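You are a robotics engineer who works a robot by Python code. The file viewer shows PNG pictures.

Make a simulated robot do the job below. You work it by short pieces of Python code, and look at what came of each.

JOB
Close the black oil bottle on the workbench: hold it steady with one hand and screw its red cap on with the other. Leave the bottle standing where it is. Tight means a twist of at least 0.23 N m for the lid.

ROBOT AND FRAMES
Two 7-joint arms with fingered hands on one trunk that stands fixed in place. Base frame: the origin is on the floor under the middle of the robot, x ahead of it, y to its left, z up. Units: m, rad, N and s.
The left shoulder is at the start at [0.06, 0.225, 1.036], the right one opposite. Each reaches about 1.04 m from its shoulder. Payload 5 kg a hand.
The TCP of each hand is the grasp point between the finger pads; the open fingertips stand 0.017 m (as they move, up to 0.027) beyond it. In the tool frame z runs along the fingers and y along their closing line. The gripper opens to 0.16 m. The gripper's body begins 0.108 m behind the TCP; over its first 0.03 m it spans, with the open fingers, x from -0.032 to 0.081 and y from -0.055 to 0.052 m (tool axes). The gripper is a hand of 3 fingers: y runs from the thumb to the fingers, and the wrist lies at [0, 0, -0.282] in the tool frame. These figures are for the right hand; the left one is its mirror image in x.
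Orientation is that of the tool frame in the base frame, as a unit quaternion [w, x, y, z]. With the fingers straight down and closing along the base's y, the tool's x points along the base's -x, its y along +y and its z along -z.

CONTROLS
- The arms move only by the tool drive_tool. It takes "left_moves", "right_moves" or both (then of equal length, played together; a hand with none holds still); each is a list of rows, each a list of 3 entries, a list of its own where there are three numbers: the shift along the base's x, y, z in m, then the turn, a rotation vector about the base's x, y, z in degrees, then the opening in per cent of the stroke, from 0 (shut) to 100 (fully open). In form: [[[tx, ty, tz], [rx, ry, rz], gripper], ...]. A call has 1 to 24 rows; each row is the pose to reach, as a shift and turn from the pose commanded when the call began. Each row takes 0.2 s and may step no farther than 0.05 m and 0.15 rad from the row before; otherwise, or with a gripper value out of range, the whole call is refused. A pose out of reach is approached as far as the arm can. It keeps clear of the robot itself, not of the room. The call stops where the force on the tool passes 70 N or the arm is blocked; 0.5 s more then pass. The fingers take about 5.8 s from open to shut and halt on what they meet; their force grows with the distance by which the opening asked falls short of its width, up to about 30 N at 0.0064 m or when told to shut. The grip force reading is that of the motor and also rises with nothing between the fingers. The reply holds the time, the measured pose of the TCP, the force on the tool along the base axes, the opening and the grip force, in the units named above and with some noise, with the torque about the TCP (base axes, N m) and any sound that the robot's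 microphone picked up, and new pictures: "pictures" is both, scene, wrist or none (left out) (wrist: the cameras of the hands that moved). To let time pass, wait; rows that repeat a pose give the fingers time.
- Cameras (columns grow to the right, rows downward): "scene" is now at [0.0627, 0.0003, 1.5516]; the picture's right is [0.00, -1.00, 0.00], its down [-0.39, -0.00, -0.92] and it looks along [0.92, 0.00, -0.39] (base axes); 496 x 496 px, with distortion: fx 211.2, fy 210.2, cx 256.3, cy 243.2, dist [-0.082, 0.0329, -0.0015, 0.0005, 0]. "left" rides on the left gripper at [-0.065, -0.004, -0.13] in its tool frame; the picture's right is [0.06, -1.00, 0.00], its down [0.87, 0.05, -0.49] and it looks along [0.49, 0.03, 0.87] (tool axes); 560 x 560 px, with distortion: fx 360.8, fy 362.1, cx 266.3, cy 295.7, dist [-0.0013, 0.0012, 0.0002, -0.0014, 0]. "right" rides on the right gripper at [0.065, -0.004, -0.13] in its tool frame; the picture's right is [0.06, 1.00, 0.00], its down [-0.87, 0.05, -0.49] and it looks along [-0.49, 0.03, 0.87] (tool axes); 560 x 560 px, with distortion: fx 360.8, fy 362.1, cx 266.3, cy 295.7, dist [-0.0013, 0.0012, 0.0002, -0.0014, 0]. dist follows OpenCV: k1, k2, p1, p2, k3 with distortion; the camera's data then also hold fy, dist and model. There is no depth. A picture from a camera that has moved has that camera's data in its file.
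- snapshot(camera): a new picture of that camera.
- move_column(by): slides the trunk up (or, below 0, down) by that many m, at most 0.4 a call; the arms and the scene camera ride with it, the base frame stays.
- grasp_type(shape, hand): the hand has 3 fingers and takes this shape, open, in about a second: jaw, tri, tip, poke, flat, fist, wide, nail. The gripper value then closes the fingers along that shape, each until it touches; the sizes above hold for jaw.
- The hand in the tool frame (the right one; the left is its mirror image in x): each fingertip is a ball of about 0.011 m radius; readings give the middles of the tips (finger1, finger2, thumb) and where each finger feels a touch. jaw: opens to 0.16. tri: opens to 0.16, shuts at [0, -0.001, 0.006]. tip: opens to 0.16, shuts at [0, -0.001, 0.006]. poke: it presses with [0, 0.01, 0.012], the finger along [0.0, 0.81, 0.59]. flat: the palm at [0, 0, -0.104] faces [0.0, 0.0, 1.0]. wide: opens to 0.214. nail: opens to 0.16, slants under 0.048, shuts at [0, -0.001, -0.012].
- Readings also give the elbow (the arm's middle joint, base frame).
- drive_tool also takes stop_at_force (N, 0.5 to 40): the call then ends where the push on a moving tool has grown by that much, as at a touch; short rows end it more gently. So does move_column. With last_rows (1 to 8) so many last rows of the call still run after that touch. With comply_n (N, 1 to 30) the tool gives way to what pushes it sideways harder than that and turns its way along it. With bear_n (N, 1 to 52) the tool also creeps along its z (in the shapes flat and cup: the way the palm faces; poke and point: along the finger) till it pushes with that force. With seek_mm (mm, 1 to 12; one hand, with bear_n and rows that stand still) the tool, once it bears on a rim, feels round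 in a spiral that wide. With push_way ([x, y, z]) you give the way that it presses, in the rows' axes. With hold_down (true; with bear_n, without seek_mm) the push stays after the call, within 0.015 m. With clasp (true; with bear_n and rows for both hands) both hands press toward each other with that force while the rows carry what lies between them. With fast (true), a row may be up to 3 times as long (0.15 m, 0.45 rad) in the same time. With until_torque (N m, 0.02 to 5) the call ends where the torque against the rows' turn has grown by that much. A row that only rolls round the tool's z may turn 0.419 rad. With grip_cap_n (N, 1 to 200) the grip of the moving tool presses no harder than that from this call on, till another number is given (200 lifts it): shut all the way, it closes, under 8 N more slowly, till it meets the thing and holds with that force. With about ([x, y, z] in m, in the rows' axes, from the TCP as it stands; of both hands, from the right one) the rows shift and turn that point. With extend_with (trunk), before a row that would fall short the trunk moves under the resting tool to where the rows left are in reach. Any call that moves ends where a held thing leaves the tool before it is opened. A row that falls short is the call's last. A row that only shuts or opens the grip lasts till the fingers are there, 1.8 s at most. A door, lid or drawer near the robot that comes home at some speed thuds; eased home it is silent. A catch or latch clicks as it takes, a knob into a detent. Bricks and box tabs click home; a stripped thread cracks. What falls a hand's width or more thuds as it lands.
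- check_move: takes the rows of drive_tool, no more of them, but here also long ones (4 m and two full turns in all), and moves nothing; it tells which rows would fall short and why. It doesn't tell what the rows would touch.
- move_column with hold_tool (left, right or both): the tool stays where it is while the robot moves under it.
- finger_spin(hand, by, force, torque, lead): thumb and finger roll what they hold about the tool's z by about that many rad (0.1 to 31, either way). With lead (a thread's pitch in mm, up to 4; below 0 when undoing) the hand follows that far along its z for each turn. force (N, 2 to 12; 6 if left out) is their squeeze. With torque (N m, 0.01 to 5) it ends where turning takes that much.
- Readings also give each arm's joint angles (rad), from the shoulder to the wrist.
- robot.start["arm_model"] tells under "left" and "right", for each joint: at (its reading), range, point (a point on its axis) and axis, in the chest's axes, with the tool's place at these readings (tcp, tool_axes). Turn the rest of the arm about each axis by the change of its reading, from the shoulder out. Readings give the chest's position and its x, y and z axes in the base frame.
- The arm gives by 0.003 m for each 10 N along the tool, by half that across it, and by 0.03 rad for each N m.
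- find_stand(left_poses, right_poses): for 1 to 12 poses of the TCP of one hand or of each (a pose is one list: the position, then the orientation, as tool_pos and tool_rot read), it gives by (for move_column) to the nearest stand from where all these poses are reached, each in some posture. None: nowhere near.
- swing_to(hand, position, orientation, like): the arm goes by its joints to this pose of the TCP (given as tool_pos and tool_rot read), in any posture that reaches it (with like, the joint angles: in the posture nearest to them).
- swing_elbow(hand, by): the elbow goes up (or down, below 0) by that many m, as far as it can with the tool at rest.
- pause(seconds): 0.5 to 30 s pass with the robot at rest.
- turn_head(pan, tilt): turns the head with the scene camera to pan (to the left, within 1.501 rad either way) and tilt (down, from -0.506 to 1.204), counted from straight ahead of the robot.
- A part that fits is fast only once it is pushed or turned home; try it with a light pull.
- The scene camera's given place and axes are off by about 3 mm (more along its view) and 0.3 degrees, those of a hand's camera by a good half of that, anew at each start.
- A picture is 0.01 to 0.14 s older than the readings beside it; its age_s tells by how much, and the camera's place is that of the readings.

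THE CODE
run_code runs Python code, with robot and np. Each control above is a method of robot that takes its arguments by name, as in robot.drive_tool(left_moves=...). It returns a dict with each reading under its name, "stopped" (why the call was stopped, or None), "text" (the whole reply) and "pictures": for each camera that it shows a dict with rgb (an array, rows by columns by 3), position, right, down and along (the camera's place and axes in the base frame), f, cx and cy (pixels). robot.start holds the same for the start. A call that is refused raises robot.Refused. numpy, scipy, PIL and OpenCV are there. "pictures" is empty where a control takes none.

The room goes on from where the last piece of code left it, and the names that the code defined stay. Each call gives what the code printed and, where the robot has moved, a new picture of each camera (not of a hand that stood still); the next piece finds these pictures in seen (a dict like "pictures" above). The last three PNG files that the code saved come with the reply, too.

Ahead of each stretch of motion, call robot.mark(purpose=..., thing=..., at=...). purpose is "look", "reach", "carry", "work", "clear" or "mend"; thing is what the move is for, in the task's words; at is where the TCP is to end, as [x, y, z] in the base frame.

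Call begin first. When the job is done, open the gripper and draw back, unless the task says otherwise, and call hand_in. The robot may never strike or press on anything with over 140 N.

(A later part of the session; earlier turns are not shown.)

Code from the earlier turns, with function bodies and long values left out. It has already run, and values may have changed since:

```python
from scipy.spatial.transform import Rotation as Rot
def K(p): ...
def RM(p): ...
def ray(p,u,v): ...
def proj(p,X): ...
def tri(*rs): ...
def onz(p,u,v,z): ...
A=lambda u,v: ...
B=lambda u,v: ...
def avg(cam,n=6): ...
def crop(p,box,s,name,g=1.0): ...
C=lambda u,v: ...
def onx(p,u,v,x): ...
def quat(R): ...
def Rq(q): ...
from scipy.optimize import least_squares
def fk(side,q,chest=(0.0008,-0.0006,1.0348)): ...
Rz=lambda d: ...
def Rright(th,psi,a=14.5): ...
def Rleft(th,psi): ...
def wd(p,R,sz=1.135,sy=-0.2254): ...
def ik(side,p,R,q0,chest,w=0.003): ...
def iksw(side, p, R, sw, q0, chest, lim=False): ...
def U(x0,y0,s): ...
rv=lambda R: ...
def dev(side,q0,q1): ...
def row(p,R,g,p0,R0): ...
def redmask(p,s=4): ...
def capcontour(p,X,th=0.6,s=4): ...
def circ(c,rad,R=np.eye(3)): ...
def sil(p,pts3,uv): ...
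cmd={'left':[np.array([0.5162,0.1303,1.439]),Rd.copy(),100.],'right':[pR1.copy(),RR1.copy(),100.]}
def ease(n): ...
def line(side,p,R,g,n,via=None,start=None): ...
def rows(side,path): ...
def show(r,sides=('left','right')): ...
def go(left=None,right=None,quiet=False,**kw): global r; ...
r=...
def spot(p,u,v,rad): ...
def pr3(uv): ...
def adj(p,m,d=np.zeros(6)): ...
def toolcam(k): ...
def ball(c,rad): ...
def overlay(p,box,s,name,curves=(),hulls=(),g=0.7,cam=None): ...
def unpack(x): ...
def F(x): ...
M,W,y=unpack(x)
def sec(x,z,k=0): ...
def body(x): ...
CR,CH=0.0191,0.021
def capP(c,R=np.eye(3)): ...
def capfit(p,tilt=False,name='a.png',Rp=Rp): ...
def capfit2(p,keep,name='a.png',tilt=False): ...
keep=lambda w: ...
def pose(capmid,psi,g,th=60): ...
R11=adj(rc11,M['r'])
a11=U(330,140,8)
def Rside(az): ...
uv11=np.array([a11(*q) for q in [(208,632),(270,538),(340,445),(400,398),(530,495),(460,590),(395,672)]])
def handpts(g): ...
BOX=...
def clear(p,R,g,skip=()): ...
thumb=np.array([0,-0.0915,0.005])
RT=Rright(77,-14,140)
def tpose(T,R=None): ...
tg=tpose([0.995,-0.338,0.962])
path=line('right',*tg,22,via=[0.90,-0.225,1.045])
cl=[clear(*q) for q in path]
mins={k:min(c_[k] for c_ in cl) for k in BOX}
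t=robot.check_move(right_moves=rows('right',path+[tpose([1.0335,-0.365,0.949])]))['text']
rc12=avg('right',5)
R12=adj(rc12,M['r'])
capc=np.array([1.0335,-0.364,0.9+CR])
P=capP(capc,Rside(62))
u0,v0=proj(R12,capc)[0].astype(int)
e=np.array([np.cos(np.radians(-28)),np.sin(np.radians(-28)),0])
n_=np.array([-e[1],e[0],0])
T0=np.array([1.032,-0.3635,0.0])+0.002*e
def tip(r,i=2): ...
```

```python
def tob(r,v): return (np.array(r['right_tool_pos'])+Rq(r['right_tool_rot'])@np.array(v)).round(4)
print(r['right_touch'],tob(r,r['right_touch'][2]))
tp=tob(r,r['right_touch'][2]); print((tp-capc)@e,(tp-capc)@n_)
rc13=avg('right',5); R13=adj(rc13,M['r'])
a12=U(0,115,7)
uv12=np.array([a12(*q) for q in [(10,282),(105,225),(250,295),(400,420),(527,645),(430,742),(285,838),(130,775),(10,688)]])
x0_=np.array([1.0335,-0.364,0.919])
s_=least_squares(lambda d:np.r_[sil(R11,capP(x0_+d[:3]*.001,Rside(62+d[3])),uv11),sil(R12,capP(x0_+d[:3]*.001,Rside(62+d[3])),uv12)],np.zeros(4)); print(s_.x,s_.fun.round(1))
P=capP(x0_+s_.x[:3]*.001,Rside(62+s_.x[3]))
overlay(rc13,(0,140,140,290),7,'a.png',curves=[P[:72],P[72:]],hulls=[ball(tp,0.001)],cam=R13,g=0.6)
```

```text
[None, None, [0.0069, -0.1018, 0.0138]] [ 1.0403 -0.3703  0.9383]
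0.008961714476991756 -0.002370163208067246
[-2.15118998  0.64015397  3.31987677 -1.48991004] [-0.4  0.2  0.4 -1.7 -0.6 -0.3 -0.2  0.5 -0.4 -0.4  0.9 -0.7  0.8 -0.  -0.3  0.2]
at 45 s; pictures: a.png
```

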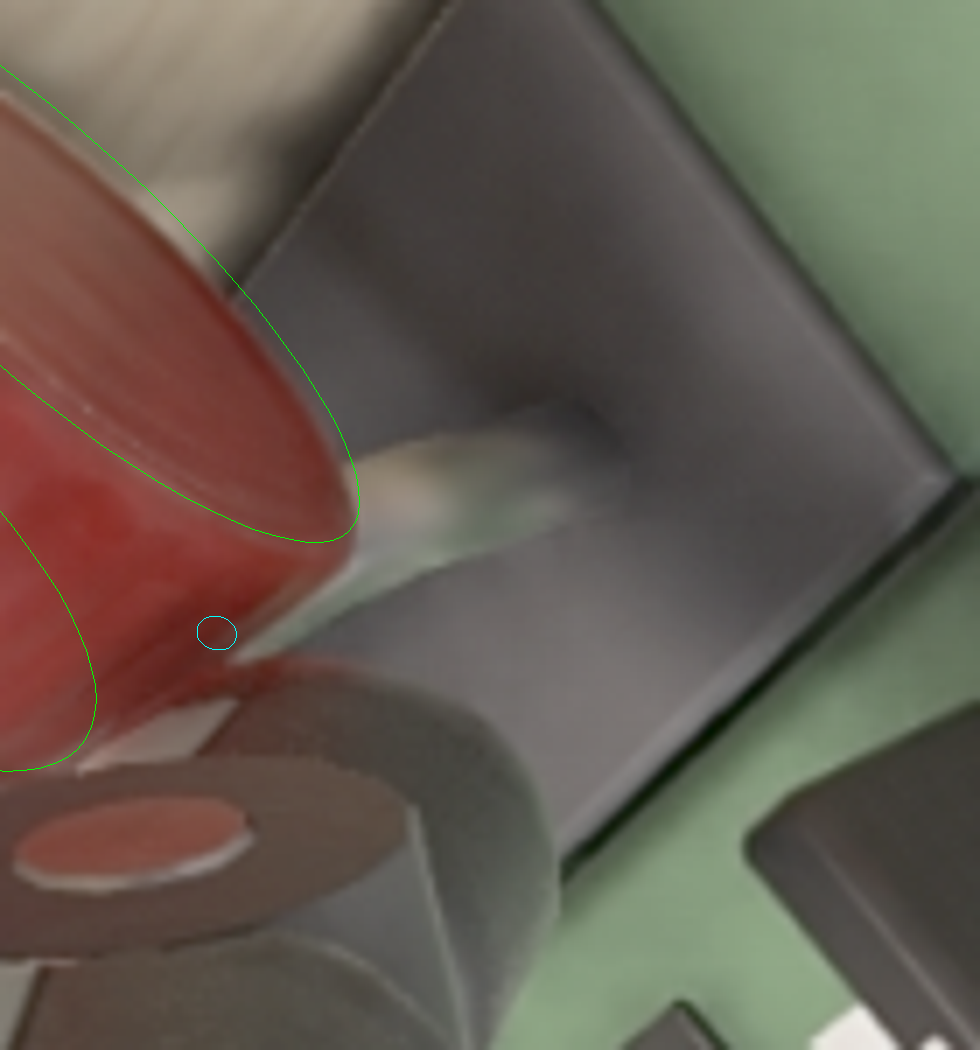

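```python
p0_,R0_,_=cmd['right']
prof=[(0.004,0.0007),(0.010,0.0015),(0.017,0.002),(0.025,0.0015),(0.033,0.0008),(0.041,0.002),(0.049,0.006),(0.055,0.010)]
robot.mark(purpose='mend',thing='red cap',at=(p0_-0.055*e+[0,0,0.01]).tolist())
go(right=[[p0_-s*e+[0,0,z],R0_,100] for s,z in prof]); print(tip(r))
```

```text
stopped: None
clock: 47.1
right_tool_pos: [1.0119, -0.2742, 1.0204]
right_tool_rot: [0.607, 0.356, 0.697, 0.139]
right_wrist_force: [0.3, 0.2, -0.5]
right_wrist_torque: [-0.02, 0.01, -0.02]
right_grip_width: 0.1588
right_finger_force: 0.1
right_shape: jaw
right_fingertips: [[0.0144, 0.0906, 0.0066], [-0.0145, 0.0896, 0.0065], [0.0005, -0.0922, 0.0046]]
right_joint angles: [-0.056, 1.18, -0.138, 1.073, 0.721, -0.668, -1.344]
right_elbow: [0.4452, -0.2485, 1.2711]
right joints allow a turn about the tool's z of: [6.109, -4.887]
[ 0.9861 -0.3402  0.9613]
at 47 s; pictures: scene, right
```

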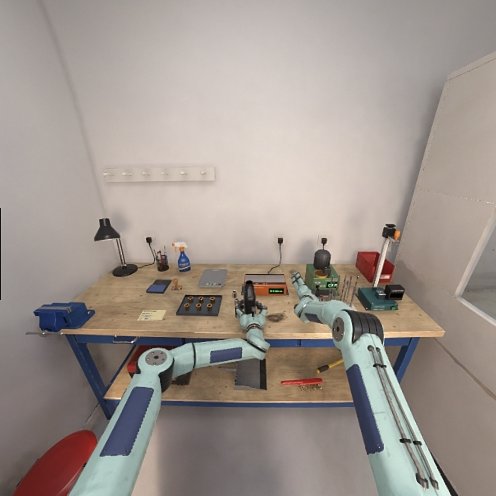

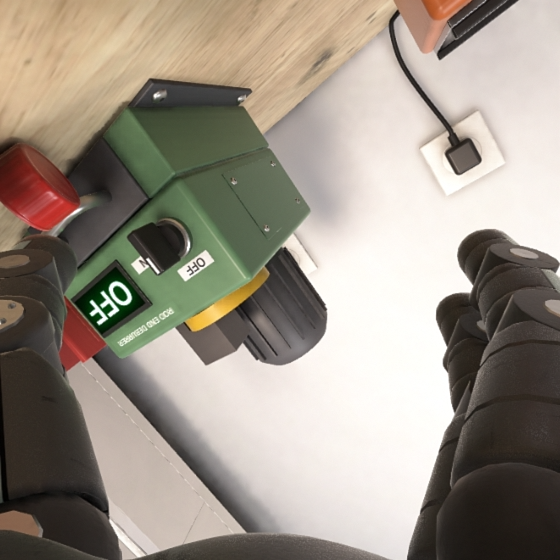

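```python
rc14=avg('right',5); R14=adj(rc14,M['r'])
def wheelfit(p,cam,x0,az,z=0.9215,name='a.png',th=0.55):
    q=dict(cam); q['rgb']=p['rgb']; uv=capcontour(q,x0,th); uv=uv[(uv[:,0]>2)]
    Pf=lambda d:capP(np.array([x0[0]+d[0]*.001,x0[1]+d[1]*.001,z+d[3]*.001]),Rside(az+d[2]))
    s=least_squares(lambda d:np.r_[sil(cam,Pf(d),uv),d[3]*1.0],np.zeros(4),loss='soft_l1',f_scale=0.5)
    P=Pf(s.x); u0,v0=proj(cam,P.mean(0))[0].astype(int); u0=min(max(u0-70,0),420)
    overlay(p,(u0,v0-70,u0+140,v0+70),7,name,curves=[P[:72],P[72:]],cam=cam,g=0.8)
    print(P.mean(0).round(4),az+s.x[2]); return P.mean(0),az+s.x[2]
wheelfit(rc12,R12,capc,62,name='b.png'); wheelfit(rc14,R14,capc-0.01*e,62)
```

```text
[ 1.0334 -0.367   0.9214] 55.28594467309438
[ 1.0293 -0.3646  0.9228] 57.629178481199084
at 47 s; pictures: b.png, a.png
```

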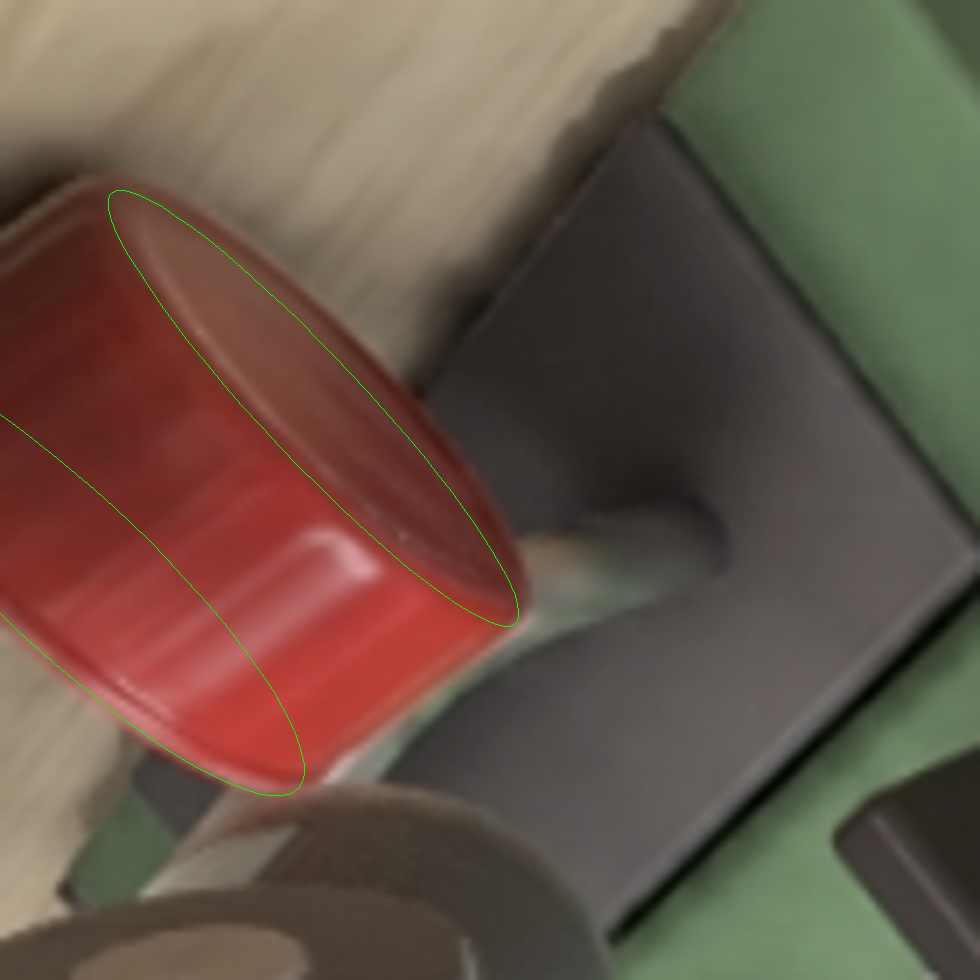

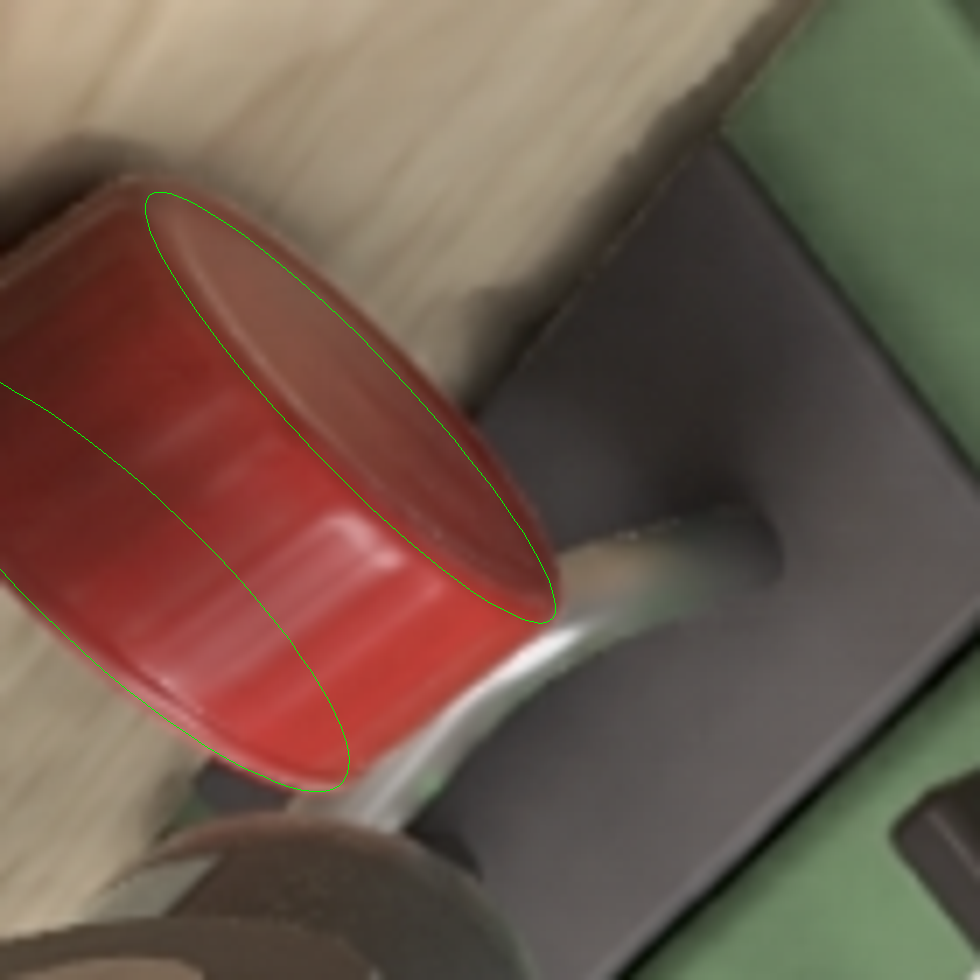

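```python
capc=np.array([1.0285,-0.3625,0.9205]); e=np.array([np.cos(np.radians(-29)),np.sin(np.radians(-29)),0]); n_=np.array([-e[1],e[0],0])
RT=Rright(85,-17,132)
T0=np.r_[capc[:2],0]+0.018*e
path=line('right',*tpose(T0+[0,0,0.9565]),8,via=tpose([1.02,-0.365,0.961])[0])
cl=[clear(*q) for q in path+[tpose(T0+[0,0,0.946])]]; print({k:min(c_[k] for c_ in cl) for k in BOX},wd(*tpose(T0+[0,0,0.946])[:2],1.1555))
print(robot.check_move(right_moves=rows('right',path+[tpose(T0+[0,0,0.944])]))['text'])
```

```text
{'table': 0.035, 'block': 0.016, 'rods': 0.025, 'machine': 0.019, 'switch': 0.002, 'handle': 0.003, 'orange': 0.075, 'lefthand': 0.101} 0.7429463507261636
every row is in reach
right fingertips at the last pose, as now bent (base frame): [[1.094, -0.248, 1.07], [1.088, -0.27, 1.089], [1.043, -0.371, 0.944]]
at 47 s; pictures: scene
```

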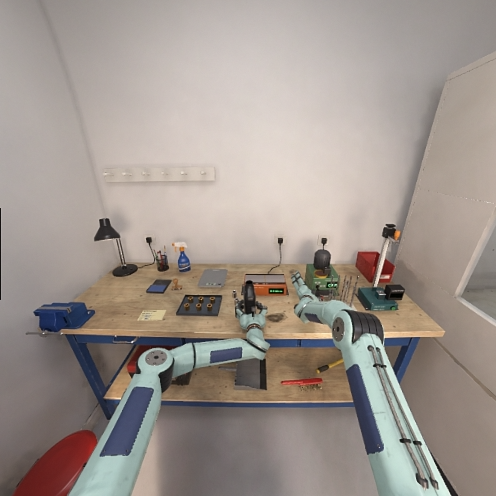

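```python
print('switch low corner',tri(ray(R13,107,262),ray(R11,*a11(455,182))))
T0=np.r_[capc[:2],0]+0.012*e-0.001*n_
path=line('right',*tpose(T0+[0,0,0.955]),8,via=tpose([1.02,-0.362,0.960])[0])
robot.mark(purpose='mend',thing='red cap',at=tpose(T0+[0,0,0.947])[0].tolist())
go(right=path+[tpose(T0+[0,0,0.955-0.001*i]) for i in range(1,12)],stop_at_force=3); print(tip(r))
if r.get('right_touch') and r['right_touch'][2]: tp=tob(r,r['right_touch'][2]); print(tp,(tp-capc)@e,(tp-capc)@n_)
```

```text
switch low corner (array([ 1.0406, -0.3475,  0.9683]), [0.0005, 0.0005])
stopped: stopped in row 18 (right hand): the force on the tool changed by as much as was asked; the commanded pose now lies on the row's line, as far along as the tool got
clock: 52.2
right_tool_pos: [1.0568, -0.3127, 1.0177]
right_tool_rot: [0.65, 0.395, 0.624, 0.179]
right_wrist_force: [1.0, 0.6, 1.9]
right_wrist_torque: [-0.13, 0.0, 0.08]
right_grip_width: 0.16
right_finger_force: 0.0
right_shape: jaw
right_fingertips: [[0.0144, 0.0906, 0.0066], [-0.0145, 0.0896, 0.0065], [-0.0001, -0.091, 0.0054]]
right_touch: [-, -, [0.0079, -0.0997, 0.0025]]
right_joint angles: [0.024, 1.391, -0.112, 0.689, 0.684, -0.644, -1.248]
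right_elbow: [0.4604, -0.248, 1.1812]
right joints allow a turn about the tool's z of: [5.76, -5.585]
stopped in row 18 (right hand): the force on the tool changed by as much as was asked; the commanded pose now lies on the row's line, as far along as the tool got
[ 1.0382 -0.3711  0.9502]
[ 1.0345 -0.3699  0.9387] 0.008835309432659281 -0.003563328111353519
at 52 s; pictures: scene, right
```

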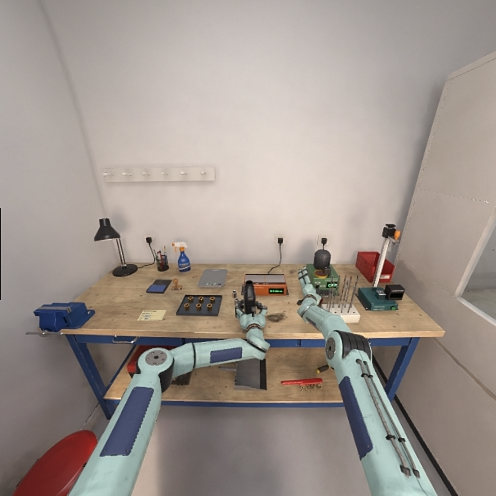

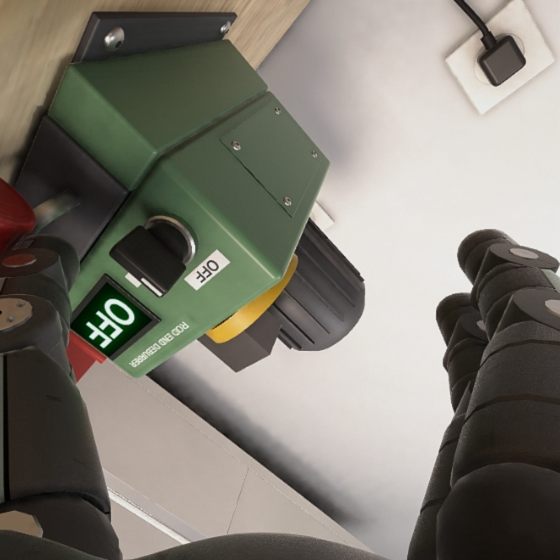

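```python
p0_,R0_,_=cmd['right']
robot.mark(purpose='mend',thing='red cap',at=(p0_-0.05*e).tolist())
go(right=[[p0_-s*e+[0,0,-0.0005],R0_,100] for s in (0.005,0.012,0.02)],stop_at_force=12); print(tip(r))
if r.get('right_touch') and r['right_touch'][2]: tp=tob(r,r['right_touch'][2]); print(tp,(tp-capc)@e,(tp-capc)@n_)
```

```text
stopped: None
clock: 53.4
right_tool_pos: [1.038, -0.3008, 1.0199]
right_tool_rot: [0.653, 0.392, 0.623, 0.179]
right_wrist_force: [1.6, -0.4, 4.5]
right_wrist_torque: [-0.35, 0.0, 0.06]
right_grip_width: 0.1588
right_finger_force: 0.0
right_shape: jaw
right_fingertips: [[0.0144, 0.0906, 0.0066], [-0.0145, 0.0896, 0.0065], [-0.0001, -0.091, 0.0054]]
right_touch: [-, -, [0.0072, -0.1019, 0.0068]]
right_joint angles: [0.009, 1.318, -0.098, 0.864, 0.654, -0.763, -1.157]
right_elbow: [0.46, -0.2544, 1.2136]
right joints allow a turn about the tool's z of: [5.934, -5.236]
[ 1.02   -0.3596  0.9526]
[ 1.0197 -0.3616  0.9396] -0.008132982081048321 -0.0034791669217422603
at 53 s; pictures: scene, right
```

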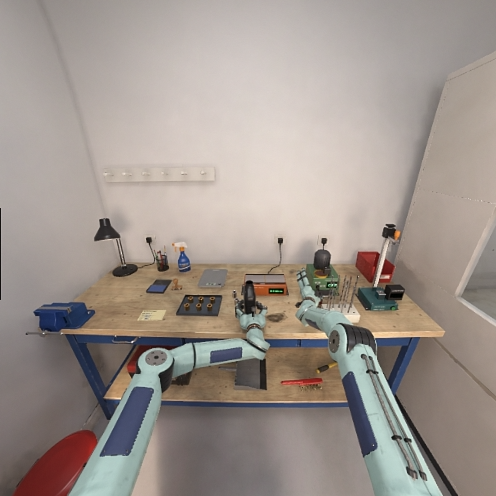

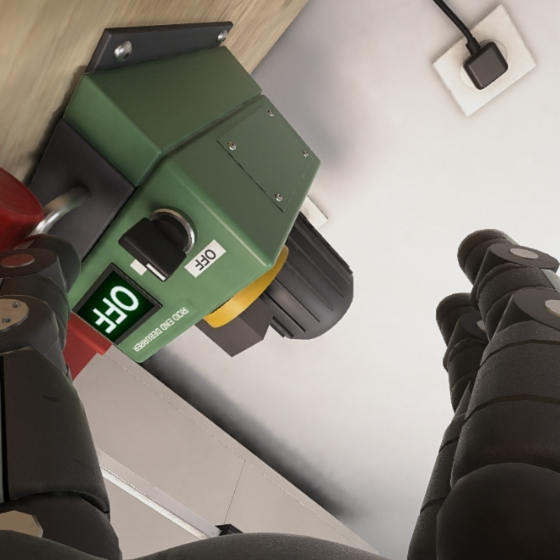

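```python
p0_,R0_,_=cmd['right']
go(right=[[p0_-s*e+[0,0,z],R0_,100] for s,z in ((0.02,0.002),(0.042,0.008),(0.055,0.014))]); print(tip(r))
```

```text
stopped: None
clock: 54.6
right_tool_pos: [0.9925, -0.274, 1.0296]
right_tool_rot: [0.649, 0.396, 0.623, 0.182]
right_wrist_force: [0.5, -0.6, 0.0]
right_wrist_torque: [-0.04, -0.03, 0.0]
right_grip_width: 0.1596
right_finger_force: 0.0
right_shape: jaw
right_fingertips: [[0.0144, 0.0906, 0.0066], [-0.0145, 0.0896, 0.0065], [0.0006, -0.0913, 0.0045]]
right_joint angles: [-0.033, 1.178, -0.073, 1.182, 0.688, -0.967, -1.045]
right_elbow: [0.4447, -0.2565, 1.2693]
right joints allow a turn about the tool's z of: [5.76, -4.538]
[ 0.9734 -0.3314  0.9611]
at 55 s; pictures: scene, right
```

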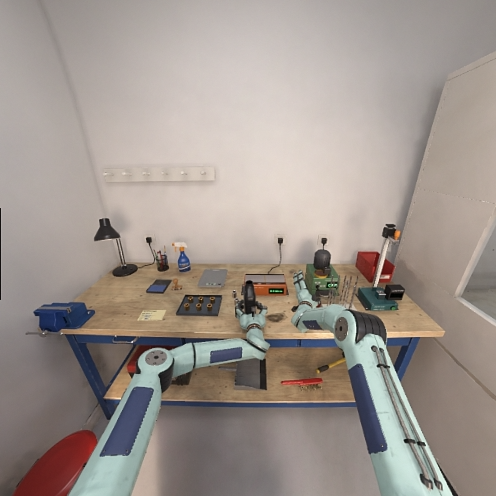

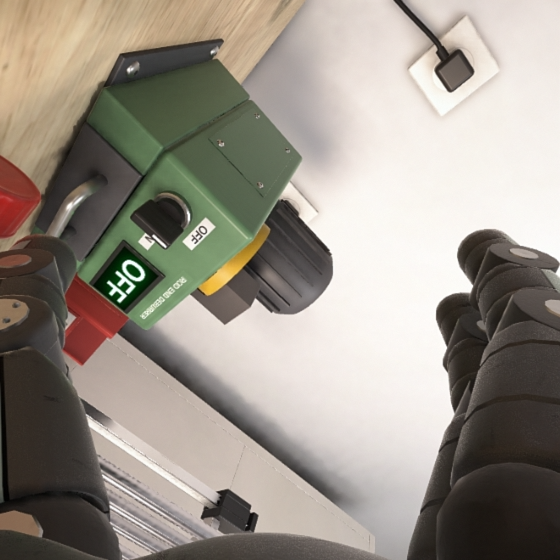

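```python
rc15=avg('right',5); R15=adj(rc15,M['r'])
crop(rc15,(0,140,100,250),9,'a.png',0.6)
sc15=avg('scene',6); crop(sc15,(280,270,360,335),12,'b.png',0.7)
```

```text
at 55 s; pictures: a.png, b.png
```

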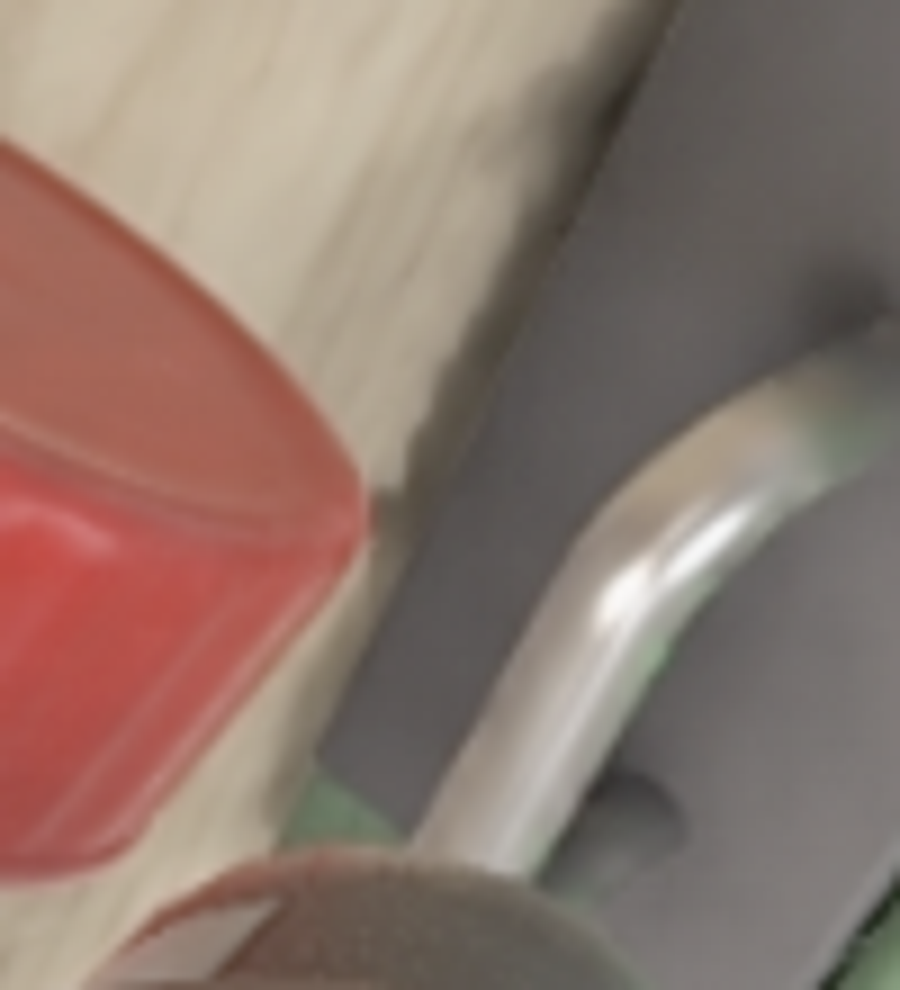

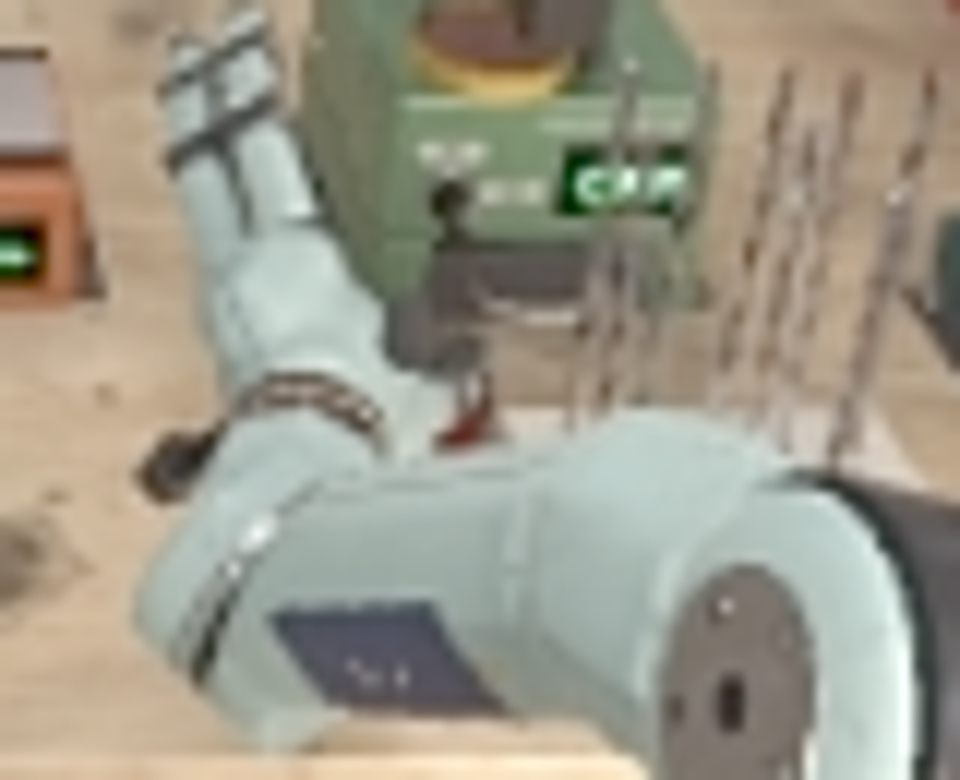

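```python
def wheelfit2(p,cam,uv,face,x0,az,z=0.9215,name='a.png'):
    Pf=lambda d:capP(np.array([x0[0]+d[0]*.001,x0[1]+d[1]*.001,z+d[3]*.001]),Rside(az+d[2]))
    s=least_squares(lambda d:np.r_[sil(cam,Pf(d),uv),sil(cam,Pf(d)[72:],face),d[3]*1.0],np.zeros(4))
    P=Pf(s.x); u0,v0=proj(cam,P.mean(0))[0].astype(int); u0=min(max(u0-70,0),420)
    overlay(p,(u0,v0-70,u0+140,v0+70),7,name,curves=[P[:72],P[72:]],cam=cam,g=0.8)
    print(P.mean(0).round(4),az+s.x[2],s.fun.round(1)); return P.mean(0),az+s.x[2]
a15=U(0,140,9)
w,az=wheelfit2(rc15,R15,np.array([a15(*q) for q in [(3,135),(200,285),(320,415),(366,520),(250,690),(125,855),(10,881)]]),np.array([a15(5,445),a15(150,520),a15(290,560)]),capc-0.045*e,61)
```

```text
[ 0.9898 -0.3436  0.9219] 60.80140756572992 [ 0.8  0.2 -0.5 -0.8  0.2  0.6  0.3 -0.6  0.1  0.3  0.4]
at 55 s; pictures: a.png
```

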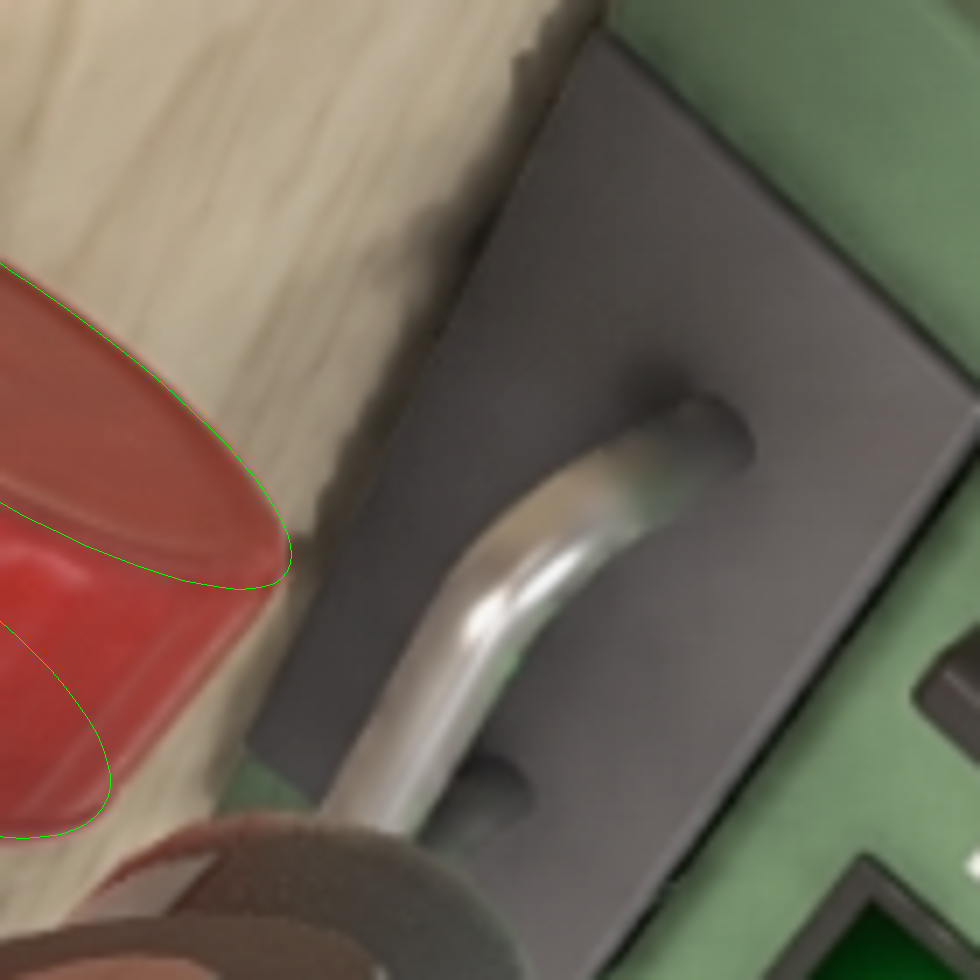

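```python
def roll(w,az,over=0.035,v=0.024):
    e=np.array([np.cos(np.radians(az-90)),np.sin(np.radians(az-90)),0]); n_=np.array([-e[1],e[0],0])
    T0=np.r_[w[:2],0]+over*e+0.0005*n_
    path=line('right',*tpose(T0+[0,0,0.951]),6,via=tpose(T0-0.008*e+[0,0,0.965])[0])
    print({k:min(clear(*q)[k] for q in path+[tpose(T0+[0,0,0.941])]) for k in BOX})
    robot.mark(purpose='mend',thing='red cap',at=tpose(T0+[0,0,0.943])[0].tolist())
    go(right=path,quiet=True)
    go(right=[tpose(T0+[0,0,0.951-0.0012*i]) for i in range(1,14)],stop_at_force=2.5,quiet=True)
    print(r['stopped'],r['right_wrist_force'],r.get('right_touch'),tip(r))
    if not(r.get('right_touch') and r['right_touch'][2]): return
    tp=tob(r,r['right_touch'][2]); print(tp,(tp-w)@e,(tp-w)@n_)
    if abs((tp-w)@n_)>0.008 or abs((tp-w)@e)>0.016: return
    p0_,R0_,_=cmd['right']; rise=0.9535-tip(r)[2]; L=2*(0.012-r['right_touch'][2][2])
    ss=np.r_[0.008,np.arange(0.008+v*0.75,L+0.04,v)]; ss=np.r_[ss,ss[-1]+v*0.6]
    zs=np.interp(ss,[0,L,L+0.01,L+0.035,1],[0,rise,rise+0.002,rise+0.012,rise+0.012])
    robot.mark(purpose='mend',thing='red cap',at=(p0_-ss[-1]*e+[0,0,zs[-1]]).tolist())
    go(right=[[p0_-s*e+[0,0,z],R0_,100] for s,z in zip(ss,zs)]); print(tip(r))
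roll(w,61)
```

```text
{'table': 0.03, 'block': 0.012, 'rods': 0.024, 'machine': 0.043, 'switch': 0.012, 'handle': 0.02, 'orange': 0.079, 'lefthand': 0.09}
stopped in row 9 (right hand): the force on the tool changed by as much as was asked; the commanded pose now lies on the row's line, as far along as the tool got [-1.0, -0.1, -0.1] [None, None, [0.0076, -0.0919, -0.0293]] [ 1.0209 -0.3571  0.9418]
[ 0.9896 -0.3426  0.9395] -0.000691544208743604 0.0007903218251124382
stopped: None
clock: 60.3
right_tool_pos: [0.9216, -0.2342, 1.0345]
right_tool_rot: [0.652, 0.396, 0.621, 0.182]
right_wrist_force: [0.4, 0.3, -0.4]
right_wrist_torque: [-0.02, 0.01, -0.01]
right_grip_width: 0.1597
right_finger_force: 0.1
right_shape: jaw
right_fingertips: [[0.0144, 0.0906, 0.0066], [-0.0145, 0.0896, 0.0065], [0.0006, -0.0913, 0.0045]]
right_joint angles: [-0.099, 1.065, -0.059, 1.51, 0.777, -1.232, -0.904]
right_elbow: [0.4275, -0.2471, 1.3176]
right joints allow a turn about the tool's z of: [5.411, -4.189]
[ 0.9028 -0.2917  0.966 ]
at 60 s; pictures: scene, right
```

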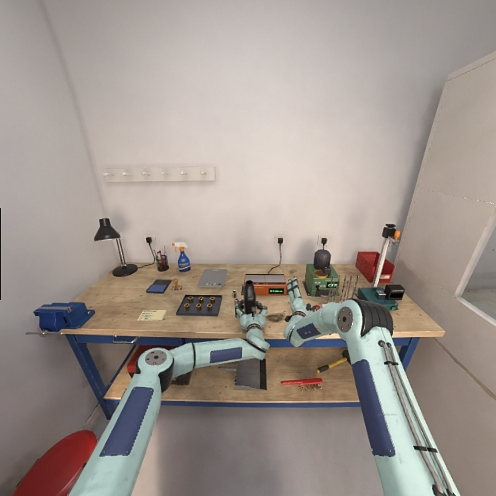

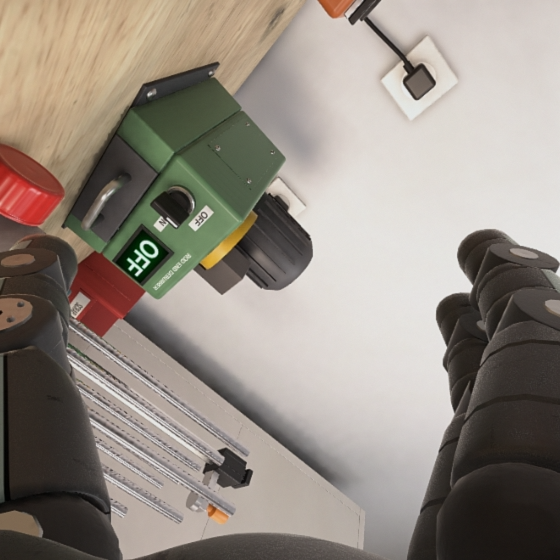

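```python
rc16=avg('right',5); R16=adj(rc16,M['r'])
w,az=wheelfit(rc16,R16,w-0.055*e,61,th=0.72)
```

```text
[ 0.946  -0.3187  0.9237] 62.44070060248393
at 60 s; pictures: a.png
```

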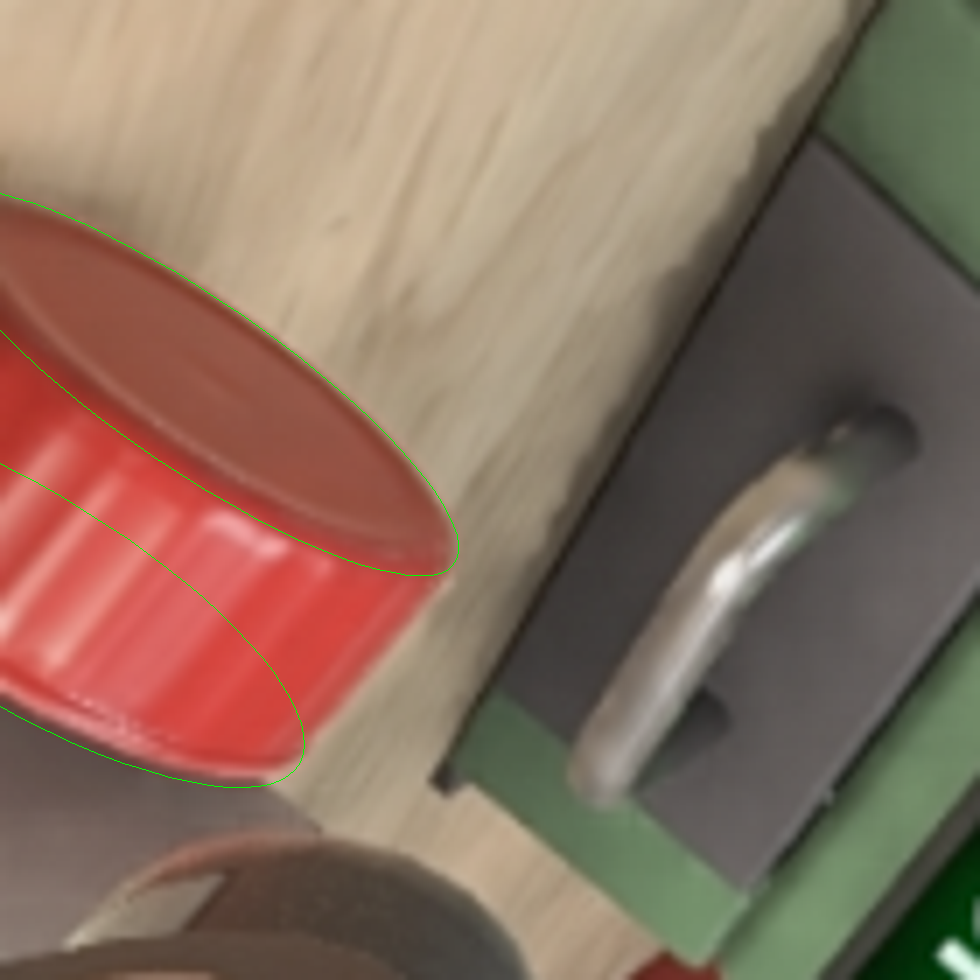

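```python
def roll(w,az,over=0.043,v=0.024,pre=0.0018):
    e=np.array([np.cos(np.radians(az-90)),np.sin(np.radians(az-90)),0]); n_=np.array([-e[1],e[0],0])
    T0=np.r_[w[:2],0]+over*e+0.0005*n_
    path=line('right',*tpose(T0+[0,0,0.945]),7,via=tpose(T0-0.008*e+[0,0,0.966])[0])
    print({k:min(clear(*q)[k] for q in path+[tpose(T0+[0,0,0.936])]) for k in BOX})
    robot.mark(purpose='mend',thing='red cap',at=tpose(T0+[0,0,0.938])[0].tolist())
    go(right=path,quiet=True)
    go(right=[tpose(T0+[0,0,0.945-0.0012*i]) for i in range(1,14)],stop_at_force=2.5,quiet=True)
    print(r['stopped'],r['right_wrist_force'],r.get('right_touch'),tip(r))
    if not(r.get('right_touch') and r['right_touch'][2]): return
    tp=tob(r,r['right_touch'][2]); print(tp,(tp-w)@e,(tp-w)@n_)
    if abs((tp-w)@n_)>0.008 or abs((tp-w)@e)>0.016: return
    p0_,R0_,_=cmd['right']; rise=0.9535-tip(r)[2]; L=2*(0.012-r['right_touch'][2][2])
    ss=np.r_[0.008,np.arange(0.008+v*0.75,L+0.04,v)]; ss=np.r_[ss,ss[-1]+v*0.6]
    zs=np.interp(ss,[0,L,L+0.01,L+0.035,1],[-0.0005,rise-pre,rise+0.002-pre,rise+0.012,rise+0.012])
    robot.mark(purpose='mend',thing='red cap',at=(p0_-ss[-1]*e+[0,0,zs[-1]]).tolist())
    go(right=[[p0_-s*e+[0,0,z],R0_,100] for s,z in zip(ss,zs)]); print(tip(r))
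roll(w,61.5)
```

```text
{'table': 0.025, 'block': 0.003, 'rods': 0.026, 'machine': 0.079, 'switch': 0.048, 'handle': 0.061, 'orange': 0.08, 'lefthand': 0.05}
stopped in row 7 (right hand): the force on the tool changed by as much as was asked; the commanded pose now lies on the row's line, as far along as the tool got [1.0, -0.3, 1.8] [None, None, [0.0091, -0.0922, -0.0297]] [ 0.9855 -0.3392  0.9421]
[ 0.9541 -0.3234  0.9383] 0.00935487896455072 -0.00030125564761327535
stopped: None
clock: 65.9
right_tool_pos: [0.8826, -0.2157, 1.0322]
right_tool_rot: [0.65, 0.399, 0.62, 0.185]
right_wrist_force: [-0.4, -0.5, -0.5]
right_wrist_torque: [0.01, -0.03, 0.03]
right_grip_width: 0.159
right_finger_force: 0.1
right_shape: jaw
right_fingertips: [[0.0144, 0.0906, 0.0066], [-0.0145, 0.0896, 0.0065], [0.0001, -0.0915, 0.0041]]
right_joint angles: [-0.124, 1.026, -0.045, 1.651, 0.834, -1.36, -0.833]
right_elbow: [0.4239, -0.2436, 1.333]
right joints allow a turn about the tool's z of: [5.411, -4.189]
[ 0.8633 -0.2729  0.9633]
at 66 s; pictures: scene, right
```

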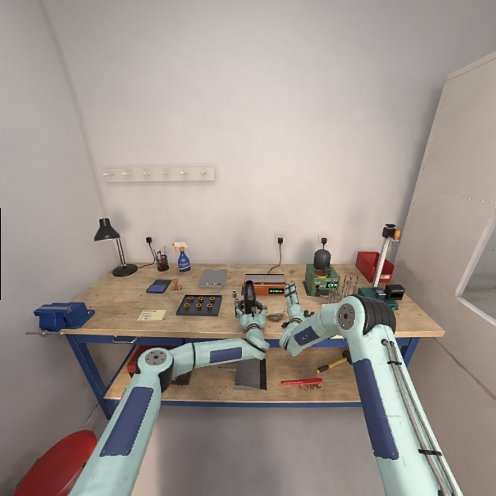

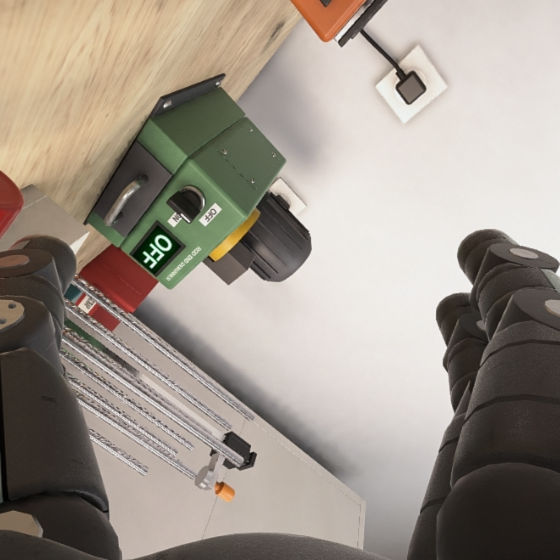

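```python
rc17=avg('right',5); R17=adj(rc17,M['r'])
crop(rc17,(0,150,90,250),9,'b.png',0.6)
q=dict(R17); q['rgb']=rc17['rgb']; uv=capcontour(q,w-0.085*e,0.6); uv=uv[uv[:,0]>1.5]
Pf=lambda d:capP(np.array([0.87+d[0]*.001,-0.278+d[1]*.001,0.9222+d[3]*.001]),Rside(61+d[2]))
s=least_squares(lambda d:np.r_[sil(R17,Pf(d),uv),d[3]*2.0,d[2]*0.5],np.zeros(4)); P=Pf(s.x); w=P.mean(0); print(w,s.x)
overlay(rc17,(0,150,90,250),9,'a.png',curves=[P[:72],P[72:]],cam=R17)
```

```text
[ 0.86914801 -0.28044429  0.9222836 ] [-0.85199445 -2.44428597  3.85873162  0.08359619]
at 66 s; pictures: b.png, a.png
```

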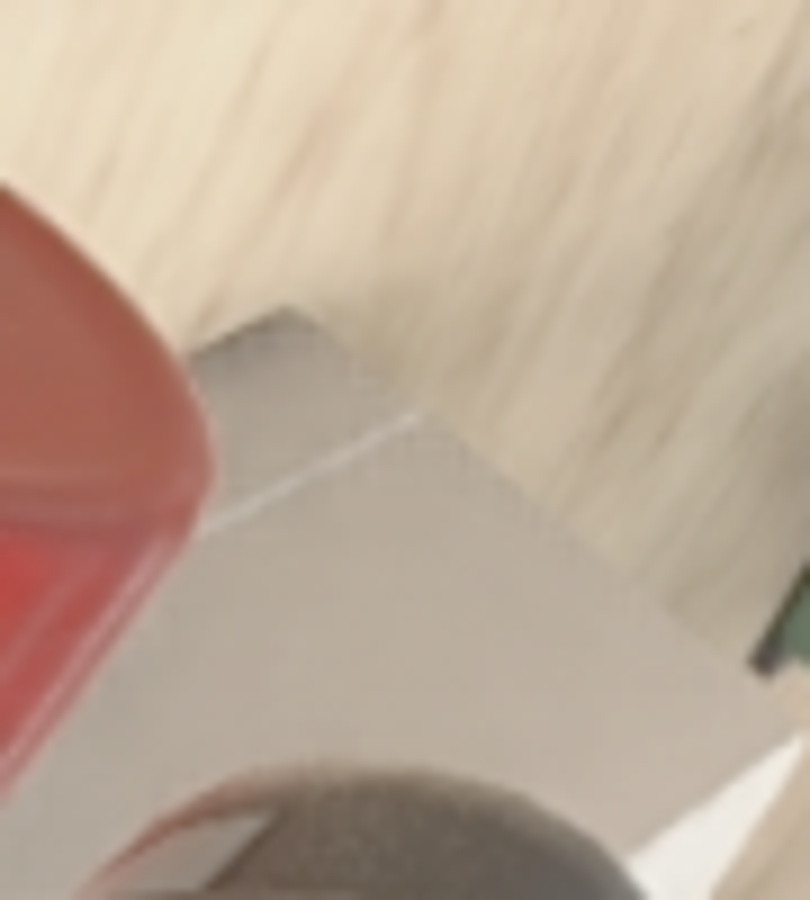

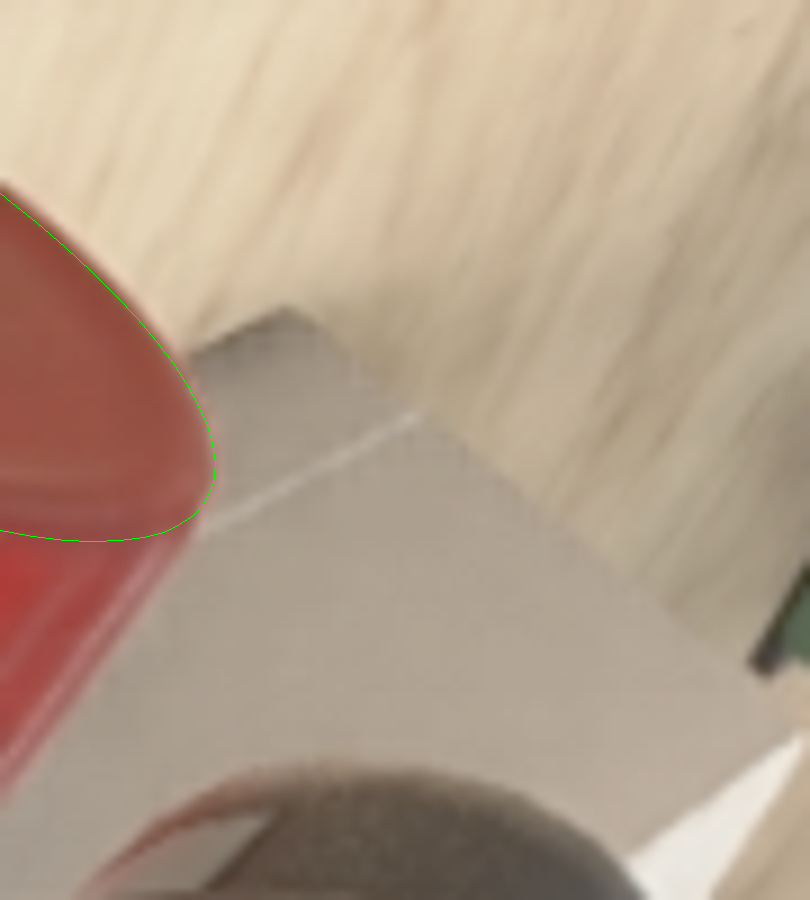

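```python
Rx=lambda d:Rot.from_euler('x',d,degrees=True).as_matrix()
def RG(psi,rho=10,th=53): return Rz(psi)@Rx(-rho)@Rright(th,0,0)
w=np.array([0.869,-0.279,0.92])
def uvdir(az): return np.array([np.cos(np.radians(az+90)),np.sin(np.radians(az+90)),0]),np.array([np.cos(np.radians(az)),np.sin(np.radians(az)),0])
u_,v_=uvdir(62); th38=np.array([0,-0.042,0.005]); RN=RG(-20)
T=np.r_[(w+0.014*u_+0.028*v_)[:2],0.955]
path=line('right',T-RN@th38,RN,38,22,via=[0.865,-0.25,1.05])
for i,q in enumerate(path): q[2]=max(38,100-3.6*(i+1))
print({k:min(clear(p,R,min(100,g+12))[k] for p,R,g in path) for k in BOX})
t=robot.check_move(right_moves=rows('right',path))['text']; print(t)
print([round((p+R@[0,-(min(100,g+12)*0.0008+0.012),0.005])[2],3) for p,R,g in path])
```

```text
{'table': 0.042, 'block': 0.029, 'rods': 0.034, 'machine': 0.183, 'switch': 0.174, 'handle': 0.199, 'orange': 0.188, 'lefthand': -0.001}
every row is in reach
right fingertips at the last pose, as now bent (base frame): [[0.833, -0.371, 0.987], [0.815, -0.368, 0.964], [0.883, -0.2, 0.945]]
[np.float64(0.963), np.float64(0.96), np.float64(0.958), np.float64(0.956), np.float64(0.956), np.float64(0.955), np.float64(0.956), np.float64(0.956), np.float64(0.957), np.float64(0.958), np.float64(0.959), np.float64(0.96), np.float64(0.962), np.float64(0.963), np.float64(0.963), np.float64(0.963), np.float64(0.963), np.float64(0.961), np.float64(0.959), np.float64(0.957), np.float64(0.955), np.float64(0.953)]
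at 66 s; pictures: scene
```

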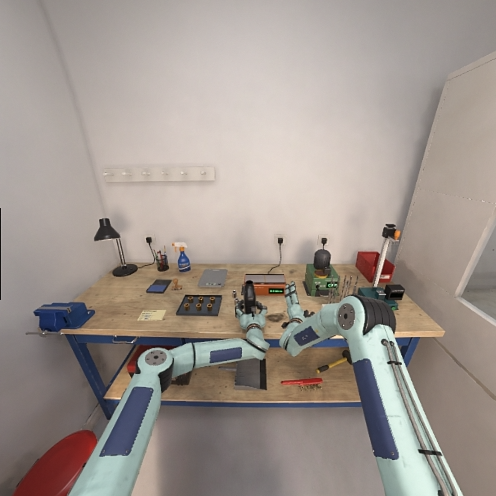

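```python
path=line('right',T-RN@th38,RN,38,22,via=[0.865,-0.27,1.08])
for i,q in enumerate(path): q[2]=max(38,100-3.6*(i+1))
print({k:min(clear(p,R,min(100,g+12))[k] for p,R,g in path) for k in BOX})
robot.mark(purpose='mend',thing='red cap',at=path[-1][0].tolist())
go(right=path); print(tip(r))
rc18=avg('right',4); R18=adj(rc18,M['r'])
w,az=wheelfit(rc18,R18,w,62,z=0.92,th=0.6)
```

```text
{'table': 0.042, 'block': 0.029, 'rods': 0.033, 'machine': 0.18, 'switch': 0.175, 'handle': 0.199, 'orange': 0.189, 'lefthand': 0.009}
stopped: None
clock: 70.7
right_tool_pos: [0.8492, -0.2843, 0.9647]
right_tool_rot: [0.156, 0.884, -0.117, 0.426]
right_wrist_force: [0.9, -0.2, 0.0]
right_wrist_torque: [-0.03, 0.0, 0.01]
right_grip_width: 0.0599
right_finger_force: 0.1
right_shape: jaw
right_fingertips: [[0.0157, 0.0406, 0.0057], [-0.0151, 0.0418, 0.0058], [0.0004, -0.042, 0.0051]]
right_joint angles: [0.192, 0.951, 0.384, 1.567, 1.321, -1.077, 0.487]
right_elbow: [0.4048, -0.3431, 1.3258]
right joints allow a turn about the tool's z of: [2.618, -3.491]
[ 0.8674 -0.2474  0.9546]
[ 0.8589 -0.2767  0.9209] 65.39620058444709
at 71 s; pictures: scene, right, a.png
```

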